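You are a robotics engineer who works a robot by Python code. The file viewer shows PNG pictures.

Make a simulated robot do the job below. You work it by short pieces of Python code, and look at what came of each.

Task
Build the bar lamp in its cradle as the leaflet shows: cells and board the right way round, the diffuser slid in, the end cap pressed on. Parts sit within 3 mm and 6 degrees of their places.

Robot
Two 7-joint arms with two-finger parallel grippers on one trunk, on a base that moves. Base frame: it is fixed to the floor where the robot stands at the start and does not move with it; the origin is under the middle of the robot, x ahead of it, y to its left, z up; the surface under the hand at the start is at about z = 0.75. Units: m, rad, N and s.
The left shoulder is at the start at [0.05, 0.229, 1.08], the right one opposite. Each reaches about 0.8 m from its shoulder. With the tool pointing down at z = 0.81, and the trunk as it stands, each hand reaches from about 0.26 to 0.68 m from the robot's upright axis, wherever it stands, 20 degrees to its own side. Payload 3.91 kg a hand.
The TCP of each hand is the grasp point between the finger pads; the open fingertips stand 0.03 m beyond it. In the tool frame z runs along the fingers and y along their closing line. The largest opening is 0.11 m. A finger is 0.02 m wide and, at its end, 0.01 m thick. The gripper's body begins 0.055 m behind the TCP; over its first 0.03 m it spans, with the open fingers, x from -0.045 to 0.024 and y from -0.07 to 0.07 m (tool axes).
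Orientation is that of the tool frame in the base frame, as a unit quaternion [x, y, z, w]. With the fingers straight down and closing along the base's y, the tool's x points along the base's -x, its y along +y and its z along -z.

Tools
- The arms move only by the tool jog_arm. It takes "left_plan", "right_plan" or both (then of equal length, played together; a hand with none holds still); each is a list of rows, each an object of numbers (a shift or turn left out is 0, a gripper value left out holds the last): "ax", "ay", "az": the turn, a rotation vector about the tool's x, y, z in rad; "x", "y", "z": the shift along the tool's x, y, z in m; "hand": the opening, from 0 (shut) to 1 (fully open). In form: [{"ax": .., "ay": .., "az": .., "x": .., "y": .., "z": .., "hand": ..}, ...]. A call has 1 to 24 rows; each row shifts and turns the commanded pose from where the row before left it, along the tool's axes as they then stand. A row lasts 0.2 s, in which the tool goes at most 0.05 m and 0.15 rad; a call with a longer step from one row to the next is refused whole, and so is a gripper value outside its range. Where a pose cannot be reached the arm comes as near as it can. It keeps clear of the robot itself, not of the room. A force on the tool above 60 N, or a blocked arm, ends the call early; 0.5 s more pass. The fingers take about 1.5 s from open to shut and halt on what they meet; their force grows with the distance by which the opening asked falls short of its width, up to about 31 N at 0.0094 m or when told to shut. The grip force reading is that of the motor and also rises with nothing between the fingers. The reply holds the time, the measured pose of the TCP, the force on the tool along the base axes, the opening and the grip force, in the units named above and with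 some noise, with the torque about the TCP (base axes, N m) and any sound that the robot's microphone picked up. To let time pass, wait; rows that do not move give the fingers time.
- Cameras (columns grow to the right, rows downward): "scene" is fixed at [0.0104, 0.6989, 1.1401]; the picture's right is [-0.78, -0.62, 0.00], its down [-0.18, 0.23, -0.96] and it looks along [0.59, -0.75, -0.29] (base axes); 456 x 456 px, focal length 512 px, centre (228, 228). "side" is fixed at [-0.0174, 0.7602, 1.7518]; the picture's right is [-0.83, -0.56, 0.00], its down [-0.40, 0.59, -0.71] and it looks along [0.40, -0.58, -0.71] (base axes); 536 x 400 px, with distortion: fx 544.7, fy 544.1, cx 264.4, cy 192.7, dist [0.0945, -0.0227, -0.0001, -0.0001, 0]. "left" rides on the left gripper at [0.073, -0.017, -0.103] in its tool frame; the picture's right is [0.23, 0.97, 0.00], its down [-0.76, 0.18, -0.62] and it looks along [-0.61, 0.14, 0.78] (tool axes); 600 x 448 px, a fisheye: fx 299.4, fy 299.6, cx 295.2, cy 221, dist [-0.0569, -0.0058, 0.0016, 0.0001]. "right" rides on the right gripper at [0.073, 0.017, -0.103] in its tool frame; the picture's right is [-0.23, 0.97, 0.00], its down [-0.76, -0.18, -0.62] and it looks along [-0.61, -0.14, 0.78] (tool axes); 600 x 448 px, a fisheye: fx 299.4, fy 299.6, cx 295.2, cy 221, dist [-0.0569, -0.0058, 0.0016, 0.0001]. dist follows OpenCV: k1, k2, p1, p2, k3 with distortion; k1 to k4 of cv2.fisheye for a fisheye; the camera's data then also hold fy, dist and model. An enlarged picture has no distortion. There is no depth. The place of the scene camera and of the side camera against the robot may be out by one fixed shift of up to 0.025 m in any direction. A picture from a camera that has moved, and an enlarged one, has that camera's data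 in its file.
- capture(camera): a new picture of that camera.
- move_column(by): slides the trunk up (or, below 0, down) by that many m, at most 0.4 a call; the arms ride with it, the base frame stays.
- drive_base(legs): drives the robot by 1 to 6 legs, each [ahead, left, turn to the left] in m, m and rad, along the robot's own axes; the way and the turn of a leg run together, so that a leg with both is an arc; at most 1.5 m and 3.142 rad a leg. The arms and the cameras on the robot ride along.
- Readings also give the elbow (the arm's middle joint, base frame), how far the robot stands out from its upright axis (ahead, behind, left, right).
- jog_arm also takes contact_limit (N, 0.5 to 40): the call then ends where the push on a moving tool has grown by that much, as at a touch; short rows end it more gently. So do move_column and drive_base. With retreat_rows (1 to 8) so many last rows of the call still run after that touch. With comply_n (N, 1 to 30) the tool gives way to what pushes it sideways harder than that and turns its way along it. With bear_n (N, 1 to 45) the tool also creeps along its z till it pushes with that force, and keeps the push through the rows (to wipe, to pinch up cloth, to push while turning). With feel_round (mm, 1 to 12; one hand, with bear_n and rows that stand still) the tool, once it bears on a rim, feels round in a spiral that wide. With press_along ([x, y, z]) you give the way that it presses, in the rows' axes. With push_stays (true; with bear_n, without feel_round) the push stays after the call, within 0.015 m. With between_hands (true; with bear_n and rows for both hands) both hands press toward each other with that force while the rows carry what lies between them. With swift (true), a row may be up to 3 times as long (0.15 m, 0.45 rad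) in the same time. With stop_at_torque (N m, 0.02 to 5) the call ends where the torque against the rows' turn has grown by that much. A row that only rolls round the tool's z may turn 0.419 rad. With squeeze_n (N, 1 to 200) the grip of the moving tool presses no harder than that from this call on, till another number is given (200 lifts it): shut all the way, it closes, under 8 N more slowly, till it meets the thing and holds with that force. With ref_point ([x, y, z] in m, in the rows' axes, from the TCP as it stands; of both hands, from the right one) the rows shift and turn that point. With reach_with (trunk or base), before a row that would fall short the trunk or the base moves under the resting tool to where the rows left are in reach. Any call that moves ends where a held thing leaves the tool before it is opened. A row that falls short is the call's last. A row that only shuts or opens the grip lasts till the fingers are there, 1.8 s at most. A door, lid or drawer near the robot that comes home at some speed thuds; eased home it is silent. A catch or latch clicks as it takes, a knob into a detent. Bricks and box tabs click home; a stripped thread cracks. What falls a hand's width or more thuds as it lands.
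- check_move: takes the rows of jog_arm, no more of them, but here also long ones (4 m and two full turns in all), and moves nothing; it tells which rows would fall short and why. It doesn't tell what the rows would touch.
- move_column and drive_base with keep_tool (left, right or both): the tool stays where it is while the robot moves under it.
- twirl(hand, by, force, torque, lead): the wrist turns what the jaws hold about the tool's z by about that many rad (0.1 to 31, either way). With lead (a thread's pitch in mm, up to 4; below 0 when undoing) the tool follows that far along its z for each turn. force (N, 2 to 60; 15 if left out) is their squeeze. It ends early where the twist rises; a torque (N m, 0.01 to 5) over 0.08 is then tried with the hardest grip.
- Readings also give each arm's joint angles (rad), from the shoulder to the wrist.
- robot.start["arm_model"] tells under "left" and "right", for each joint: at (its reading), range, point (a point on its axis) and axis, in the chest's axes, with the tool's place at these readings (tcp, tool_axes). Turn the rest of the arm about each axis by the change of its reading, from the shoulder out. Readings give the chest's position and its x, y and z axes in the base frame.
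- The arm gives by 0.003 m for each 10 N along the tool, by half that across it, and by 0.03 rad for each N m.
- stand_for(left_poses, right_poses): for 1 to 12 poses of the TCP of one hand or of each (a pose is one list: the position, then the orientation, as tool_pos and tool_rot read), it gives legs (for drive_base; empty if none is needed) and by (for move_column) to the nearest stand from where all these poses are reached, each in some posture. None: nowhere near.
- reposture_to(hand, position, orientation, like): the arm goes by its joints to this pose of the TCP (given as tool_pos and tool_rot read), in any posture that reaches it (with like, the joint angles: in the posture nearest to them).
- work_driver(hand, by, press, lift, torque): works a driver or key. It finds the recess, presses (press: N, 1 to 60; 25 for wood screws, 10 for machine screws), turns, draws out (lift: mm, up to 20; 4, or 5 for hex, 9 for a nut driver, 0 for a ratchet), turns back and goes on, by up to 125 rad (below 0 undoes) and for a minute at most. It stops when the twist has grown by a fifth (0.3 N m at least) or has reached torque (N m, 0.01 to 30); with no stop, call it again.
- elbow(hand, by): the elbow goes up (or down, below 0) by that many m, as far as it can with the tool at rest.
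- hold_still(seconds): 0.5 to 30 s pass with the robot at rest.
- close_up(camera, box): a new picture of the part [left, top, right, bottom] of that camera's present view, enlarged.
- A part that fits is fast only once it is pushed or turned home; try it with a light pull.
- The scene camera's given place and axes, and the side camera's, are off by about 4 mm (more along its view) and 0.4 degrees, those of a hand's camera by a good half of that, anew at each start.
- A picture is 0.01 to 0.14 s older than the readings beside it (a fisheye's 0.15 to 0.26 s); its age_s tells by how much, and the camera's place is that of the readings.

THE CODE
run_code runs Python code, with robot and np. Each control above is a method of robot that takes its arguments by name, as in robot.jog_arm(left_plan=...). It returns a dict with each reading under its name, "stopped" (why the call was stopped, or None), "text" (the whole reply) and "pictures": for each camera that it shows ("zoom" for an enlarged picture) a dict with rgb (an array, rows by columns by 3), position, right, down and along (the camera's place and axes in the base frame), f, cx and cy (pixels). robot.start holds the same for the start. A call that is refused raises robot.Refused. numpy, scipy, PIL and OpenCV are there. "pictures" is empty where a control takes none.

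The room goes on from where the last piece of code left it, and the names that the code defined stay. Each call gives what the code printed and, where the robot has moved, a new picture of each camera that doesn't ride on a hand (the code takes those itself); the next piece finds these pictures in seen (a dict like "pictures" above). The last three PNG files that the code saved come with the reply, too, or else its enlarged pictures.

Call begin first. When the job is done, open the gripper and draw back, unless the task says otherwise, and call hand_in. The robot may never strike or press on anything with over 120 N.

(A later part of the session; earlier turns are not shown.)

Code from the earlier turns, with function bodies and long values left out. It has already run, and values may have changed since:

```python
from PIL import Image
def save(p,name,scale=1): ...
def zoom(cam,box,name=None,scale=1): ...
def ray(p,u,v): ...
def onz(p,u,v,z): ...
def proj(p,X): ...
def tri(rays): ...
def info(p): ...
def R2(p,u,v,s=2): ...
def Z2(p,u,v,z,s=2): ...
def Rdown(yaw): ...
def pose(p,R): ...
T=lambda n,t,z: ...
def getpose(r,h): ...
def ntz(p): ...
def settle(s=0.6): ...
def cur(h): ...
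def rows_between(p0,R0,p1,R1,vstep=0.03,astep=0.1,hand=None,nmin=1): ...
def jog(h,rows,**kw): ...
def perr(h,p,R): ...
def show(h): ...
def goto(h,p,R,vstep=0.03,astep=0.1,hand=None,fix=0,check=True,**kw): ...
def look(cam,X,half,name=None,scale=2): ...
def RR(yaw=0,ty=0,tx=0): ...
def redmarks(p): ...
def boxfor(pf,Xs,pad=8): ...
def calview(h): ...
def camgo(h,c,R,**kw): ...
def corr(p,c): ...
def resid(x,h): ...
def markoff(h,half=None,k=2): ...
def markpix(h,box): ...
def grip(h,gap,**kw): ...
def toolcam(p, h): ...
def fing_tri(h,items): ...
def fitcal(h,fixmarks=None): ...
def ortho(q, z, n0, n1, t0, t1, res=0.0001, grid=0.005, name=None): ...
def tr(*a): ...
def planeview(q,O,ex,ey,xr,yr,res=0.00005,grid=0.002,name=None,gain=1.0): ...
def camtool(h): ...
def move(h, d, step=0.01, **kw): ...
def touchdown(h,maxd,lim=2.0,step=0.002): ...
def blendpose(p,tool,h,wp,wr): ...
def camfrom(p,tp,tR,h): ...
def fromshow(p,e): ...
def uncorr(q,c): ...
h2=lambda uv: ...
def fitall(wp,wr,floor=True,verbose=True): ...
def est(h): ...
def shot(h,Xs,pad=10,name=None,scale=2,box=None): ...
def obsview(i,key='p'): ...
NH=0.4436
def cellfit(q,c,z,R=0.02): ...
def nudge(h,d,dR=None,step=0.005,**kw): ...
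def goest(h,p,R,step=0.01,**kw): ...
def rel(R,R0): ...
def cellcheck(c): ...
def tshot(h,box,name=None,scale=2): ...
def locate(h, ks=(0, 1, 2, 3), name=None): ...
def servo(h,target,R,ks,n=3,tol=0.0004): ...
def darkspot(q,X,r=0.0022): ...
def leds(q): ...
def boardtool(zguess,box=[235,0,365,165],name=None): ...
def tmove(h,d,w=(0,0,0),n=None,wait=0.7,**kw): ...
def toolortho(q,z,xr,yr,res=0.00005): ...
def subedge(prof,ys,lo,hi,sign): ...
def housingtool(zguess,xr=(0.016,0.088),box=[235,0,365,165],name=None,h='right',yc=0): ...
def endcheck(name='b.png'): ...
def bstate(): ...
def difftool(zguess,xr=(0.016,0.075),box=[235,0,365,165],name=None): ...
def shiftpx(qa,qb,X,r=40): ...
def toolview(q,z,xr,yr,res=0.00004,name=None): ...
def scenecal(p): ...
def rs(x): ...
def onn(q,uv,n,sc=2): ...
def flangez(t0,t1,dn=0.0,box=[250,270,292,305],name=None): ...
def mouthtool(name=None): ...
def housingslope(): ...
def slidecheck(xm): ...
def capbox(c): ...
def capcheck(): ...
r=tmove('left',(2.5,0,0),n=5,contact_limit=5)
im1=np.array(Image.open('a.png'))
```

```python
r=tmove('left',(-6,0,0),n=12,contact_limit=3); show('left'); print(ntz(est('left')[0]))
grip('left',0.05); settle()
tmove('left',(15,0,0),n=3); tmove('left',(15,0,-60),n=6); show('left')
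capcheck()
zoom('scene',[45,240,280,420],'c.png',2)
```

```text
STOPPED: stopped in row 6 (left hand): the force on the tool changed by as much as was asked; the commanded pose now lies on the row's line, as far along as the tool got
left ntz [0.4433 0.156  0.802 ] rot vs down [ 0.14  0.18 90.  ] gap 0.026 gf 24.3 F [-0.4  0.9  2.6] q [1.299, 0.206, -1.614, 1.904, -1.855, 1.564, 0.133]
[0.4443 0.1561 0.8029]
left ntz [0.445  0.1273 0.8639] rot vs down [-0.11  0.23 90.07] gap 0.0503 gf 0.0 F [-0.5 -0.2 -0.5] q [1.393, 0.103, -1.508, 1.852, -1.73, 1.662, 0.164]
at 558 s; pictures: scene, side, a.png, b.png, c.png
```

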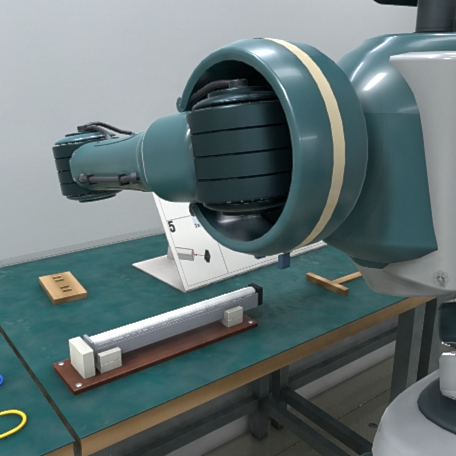

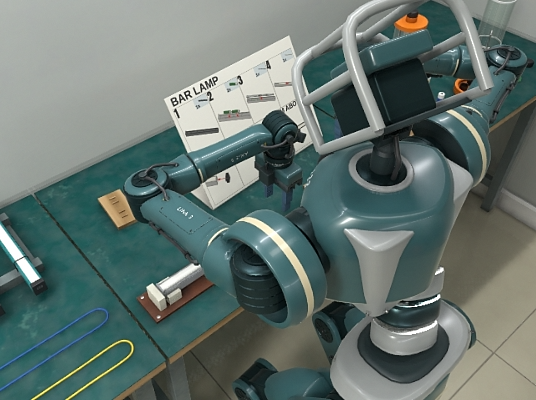

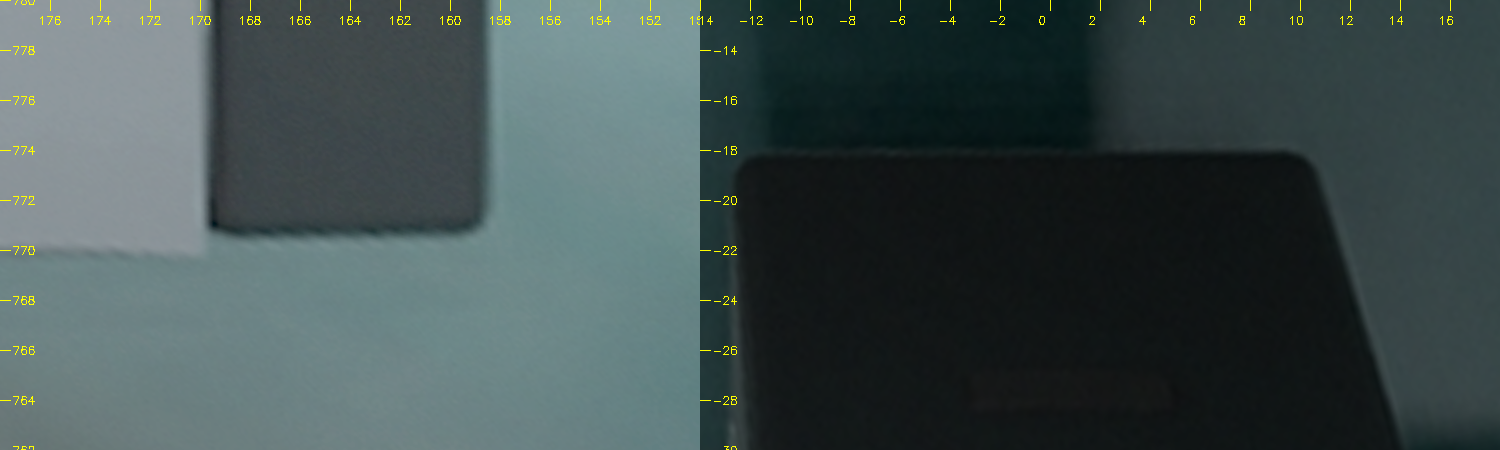

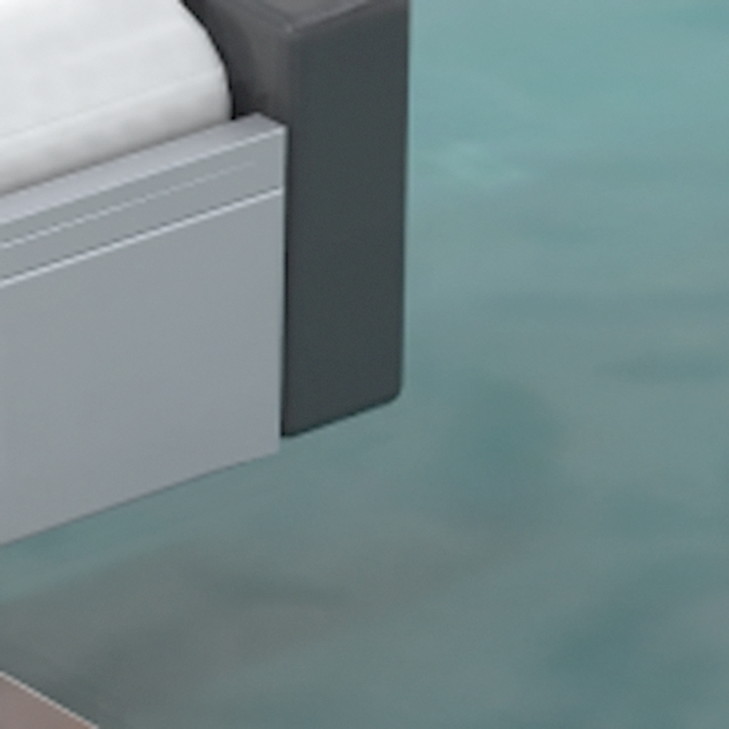

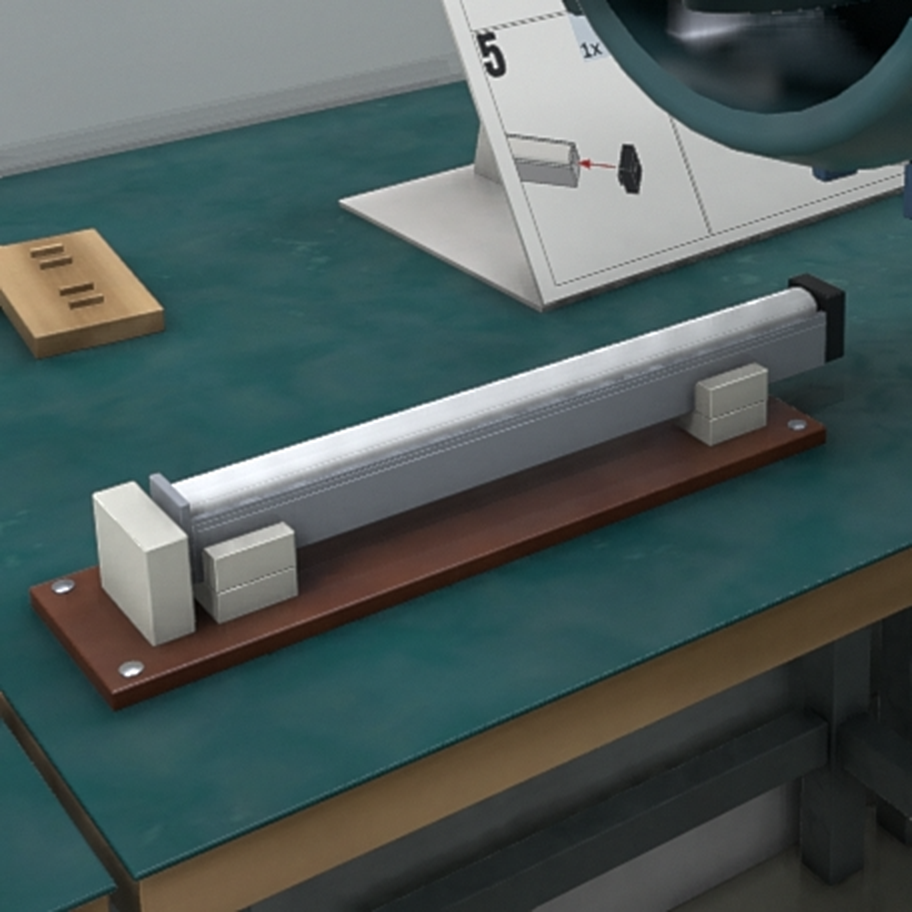

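```python
grip('left',0.006)
goest('left',T(NH,.135,.806),RR(90),step=0.008,contact_limit=3)
r=tmove('left',(-19,0,0),n=19,contact_limit=5); show('left'); print(ntz(est('left')[0]))
tmove('left',(15,0,0),n=4); tmove('left',(10,0,-70),n=6)
grip('left',0.11)
capcheck()
goto('left',T(.47,.20,.92),RR(60))
camgo('left',T(NH,.175,.995),RR(0,10))
q1=shot('left',[T(.425,.15,.80),T(.462,.20,.80),T(.425,.20,.80),T(.462,.15,.80)],6)
camgo('left',T(NH,.315,1.06),RR(0,10))
q2=shot('left',[T(.40,.15,.79),T(.49,.49,.79),T(.40,.49,.79),T(.49,.15,.79)],4)
camgo('left',T(NH,.46,.995),RR(0,10))
q3=shot('left',[T(.425,.43,.80),T(.462,.48,.80),T(.425,.48,.80),T(.462,.43,.80)],6)
save(np.hstack([ortho(q3,.797,.424,.464,.43,.475,0.00007),ortho(q1,.797,.424,.464,.15,.195,0.00007)]),'b.png')
ortho(q2,.797,.40,.49,.14,.50,0.00028,grid=0.01,name='c.png')
```

```text
STOPPED: stopped in row 17 (left hand): the force on the tool changed by as much as was asked; the commanded pose now lies on the row's line, as far along as the tool got
left ntz [0.4425 0.1477 0.805 ] rot vs down [-0.09  0.07 90.07] gap 0.0064 gf 0.1 F [-0.2 -0.9  1.1] q [1.304, 0.18, -1.616, 1.89, -1.85, 1.566, 0.145]
[0.443  0.1482 0.805 ]
at 586 s; pictures: scene, side, a.png, b.png, c.png
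```

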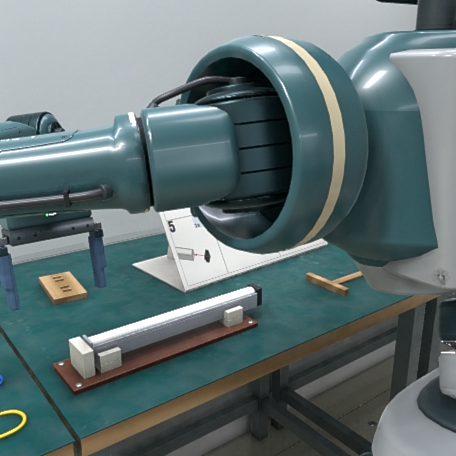

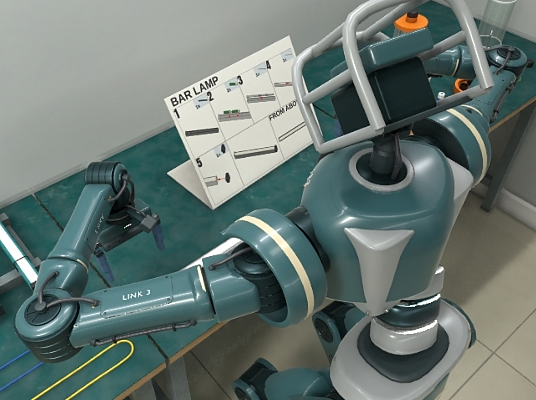

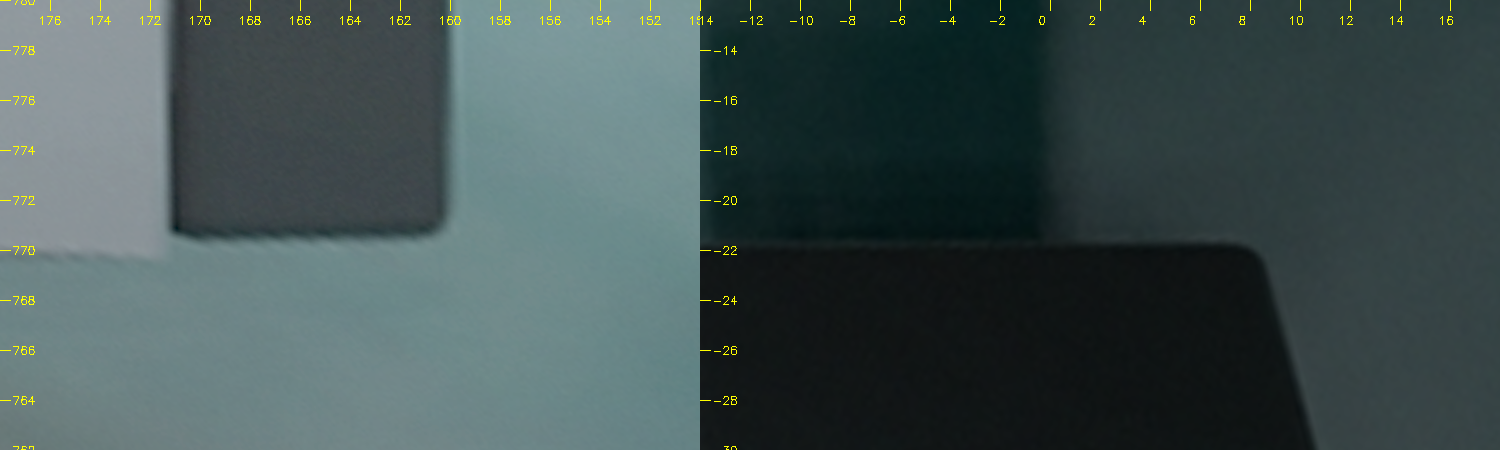

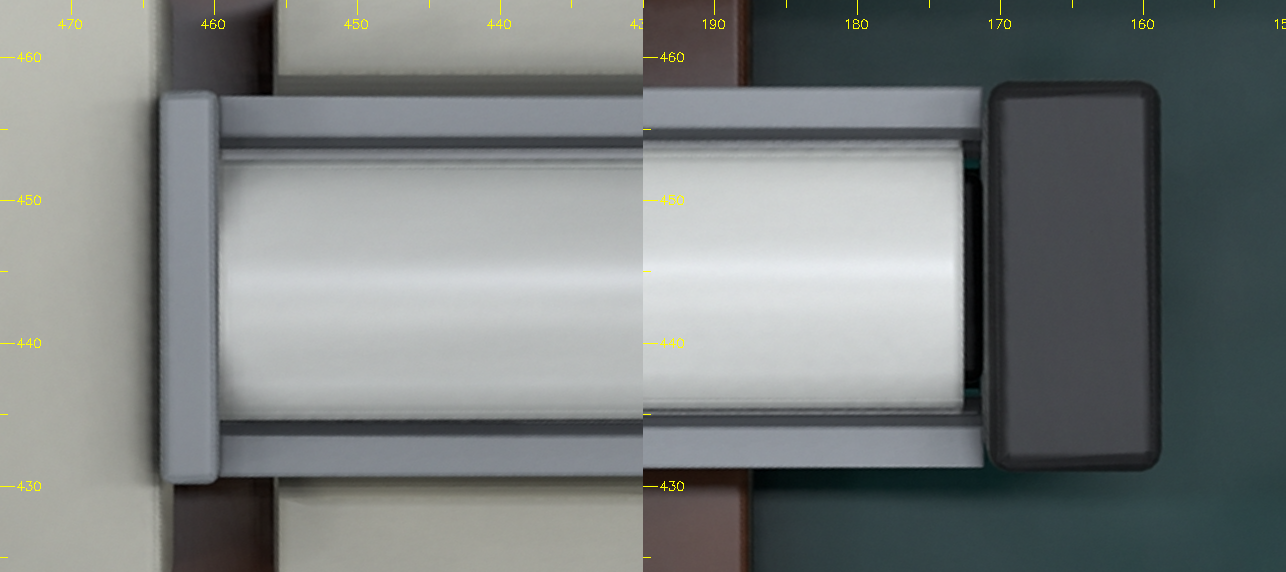

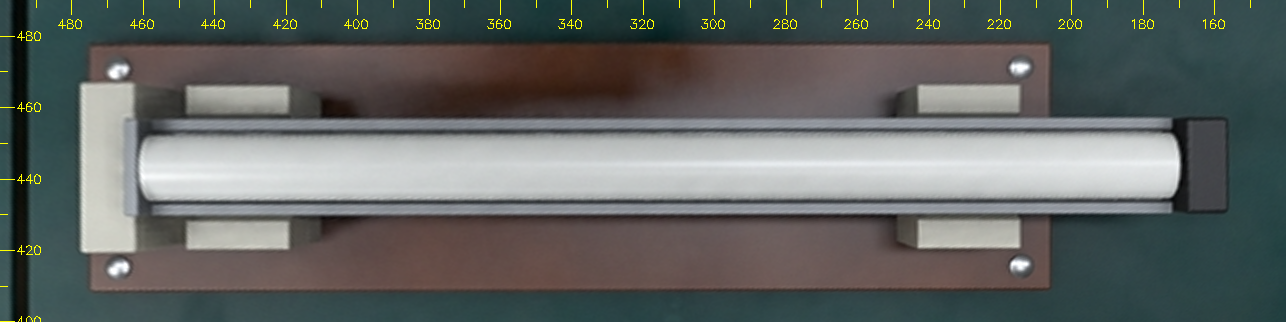

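```python
grip('right',0.11)
goto('left',T(.50,.50,1.02),RR(0))
goto('right',T(.46,-.14,1.02),RR(0))
settle(2.0); show('left'); show('right')
save(robot.capture(camera='left')['pictures']['left'],'a.png',1.3)
save(robot.capture(camera='right')['pictures']['right'],'b.png',1.3)
zoom('scene',[45,240,280,420],'c.png',2)
```

```text
left ntz [0.4989 0.5029 1.0212] rot vs down [-0.03  0.23 -0.47] gap 0.1101 gf 0.1 F [0.5 0.  0. ] q [1.641, 1.204, -1.229, 1.997, -1.368, 1.932, -2.318]
right ntz [ 0.4606 -0.1398  1.0189] rot vs down [ 0.26 -0.2  -0.01] gap 0.1101 gf 0.0 F [-0.6 -0.7 -0.1] q [1.829, 1.333, -1.415, 2.138, -1.292, 1.873, -2.286]
at 593 s; pictures: scene, side, a.png, b.png, c.png
```

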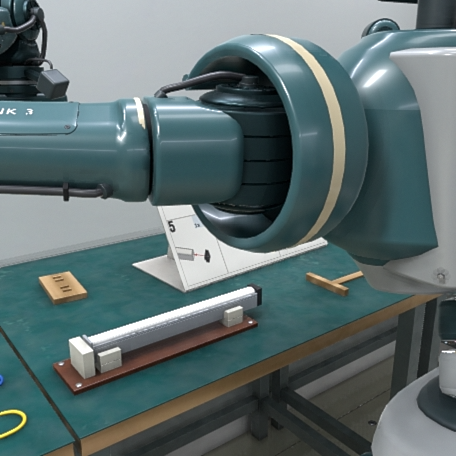

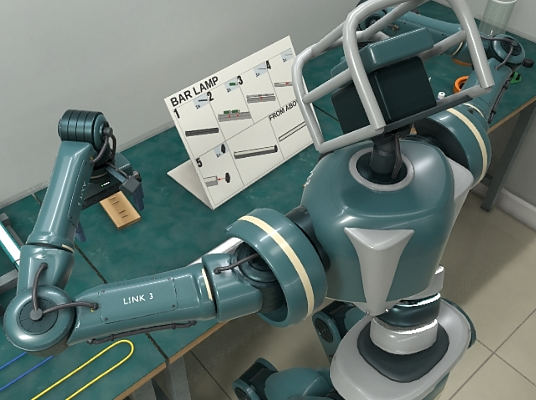

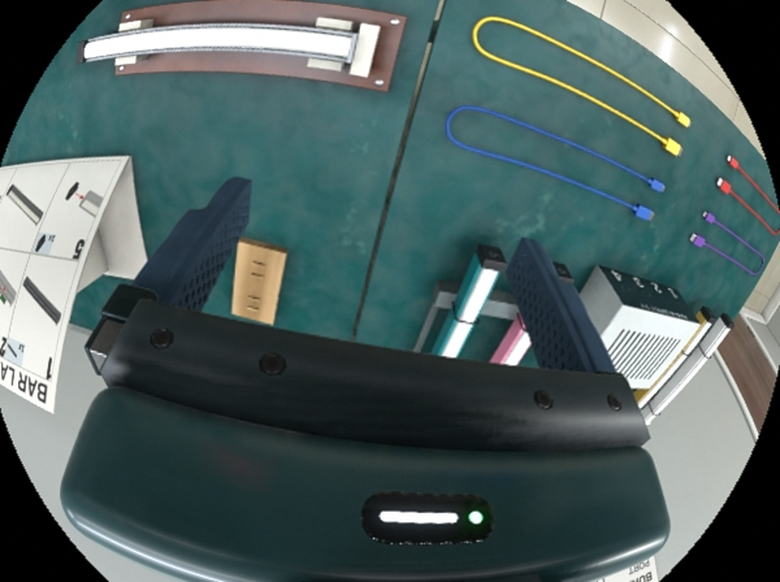

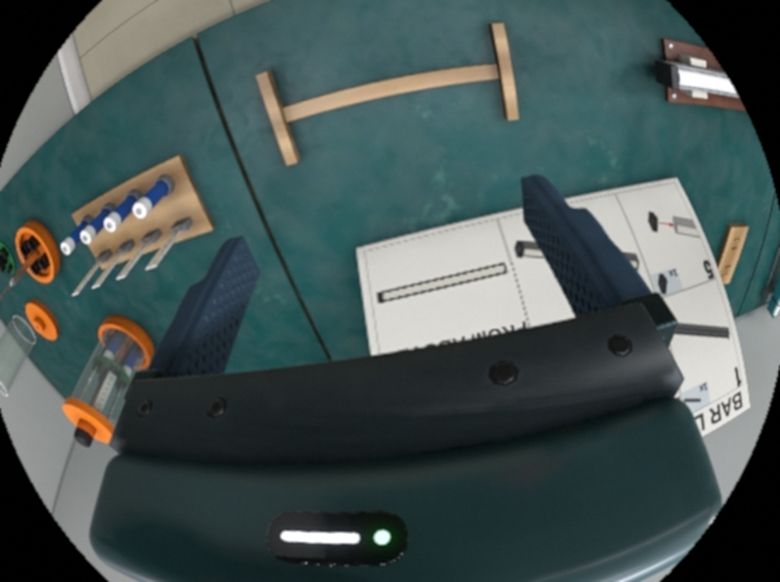

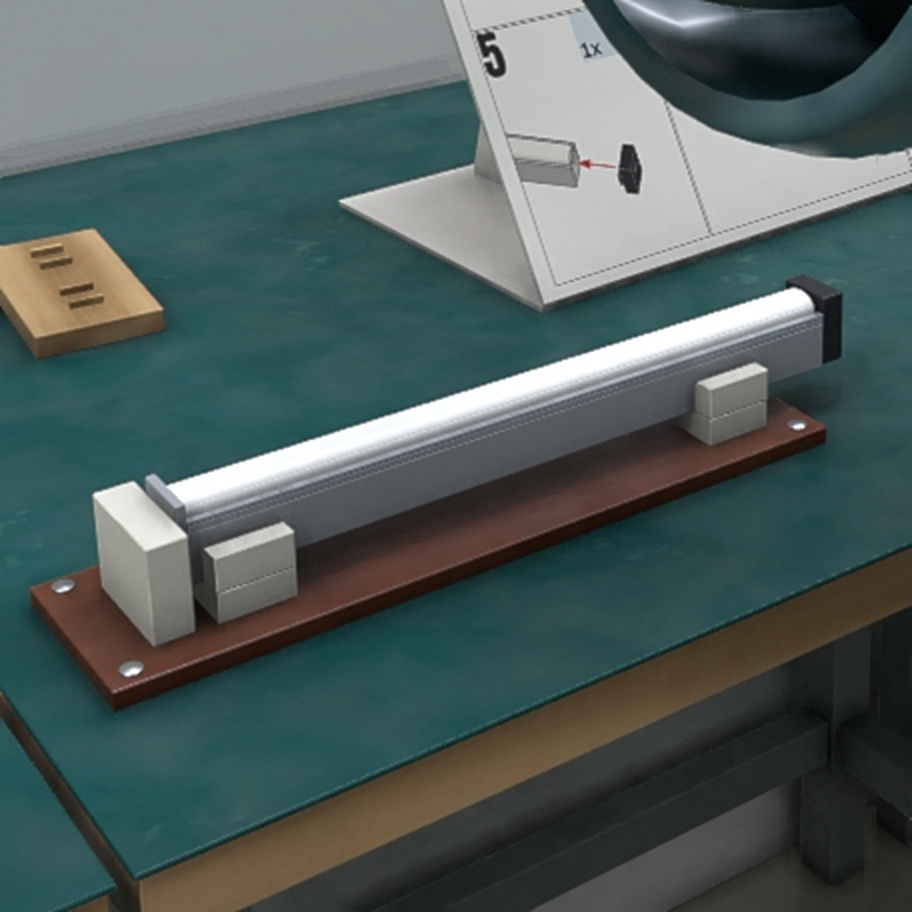

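Request:
hand_in()

```text
Handed in.
```

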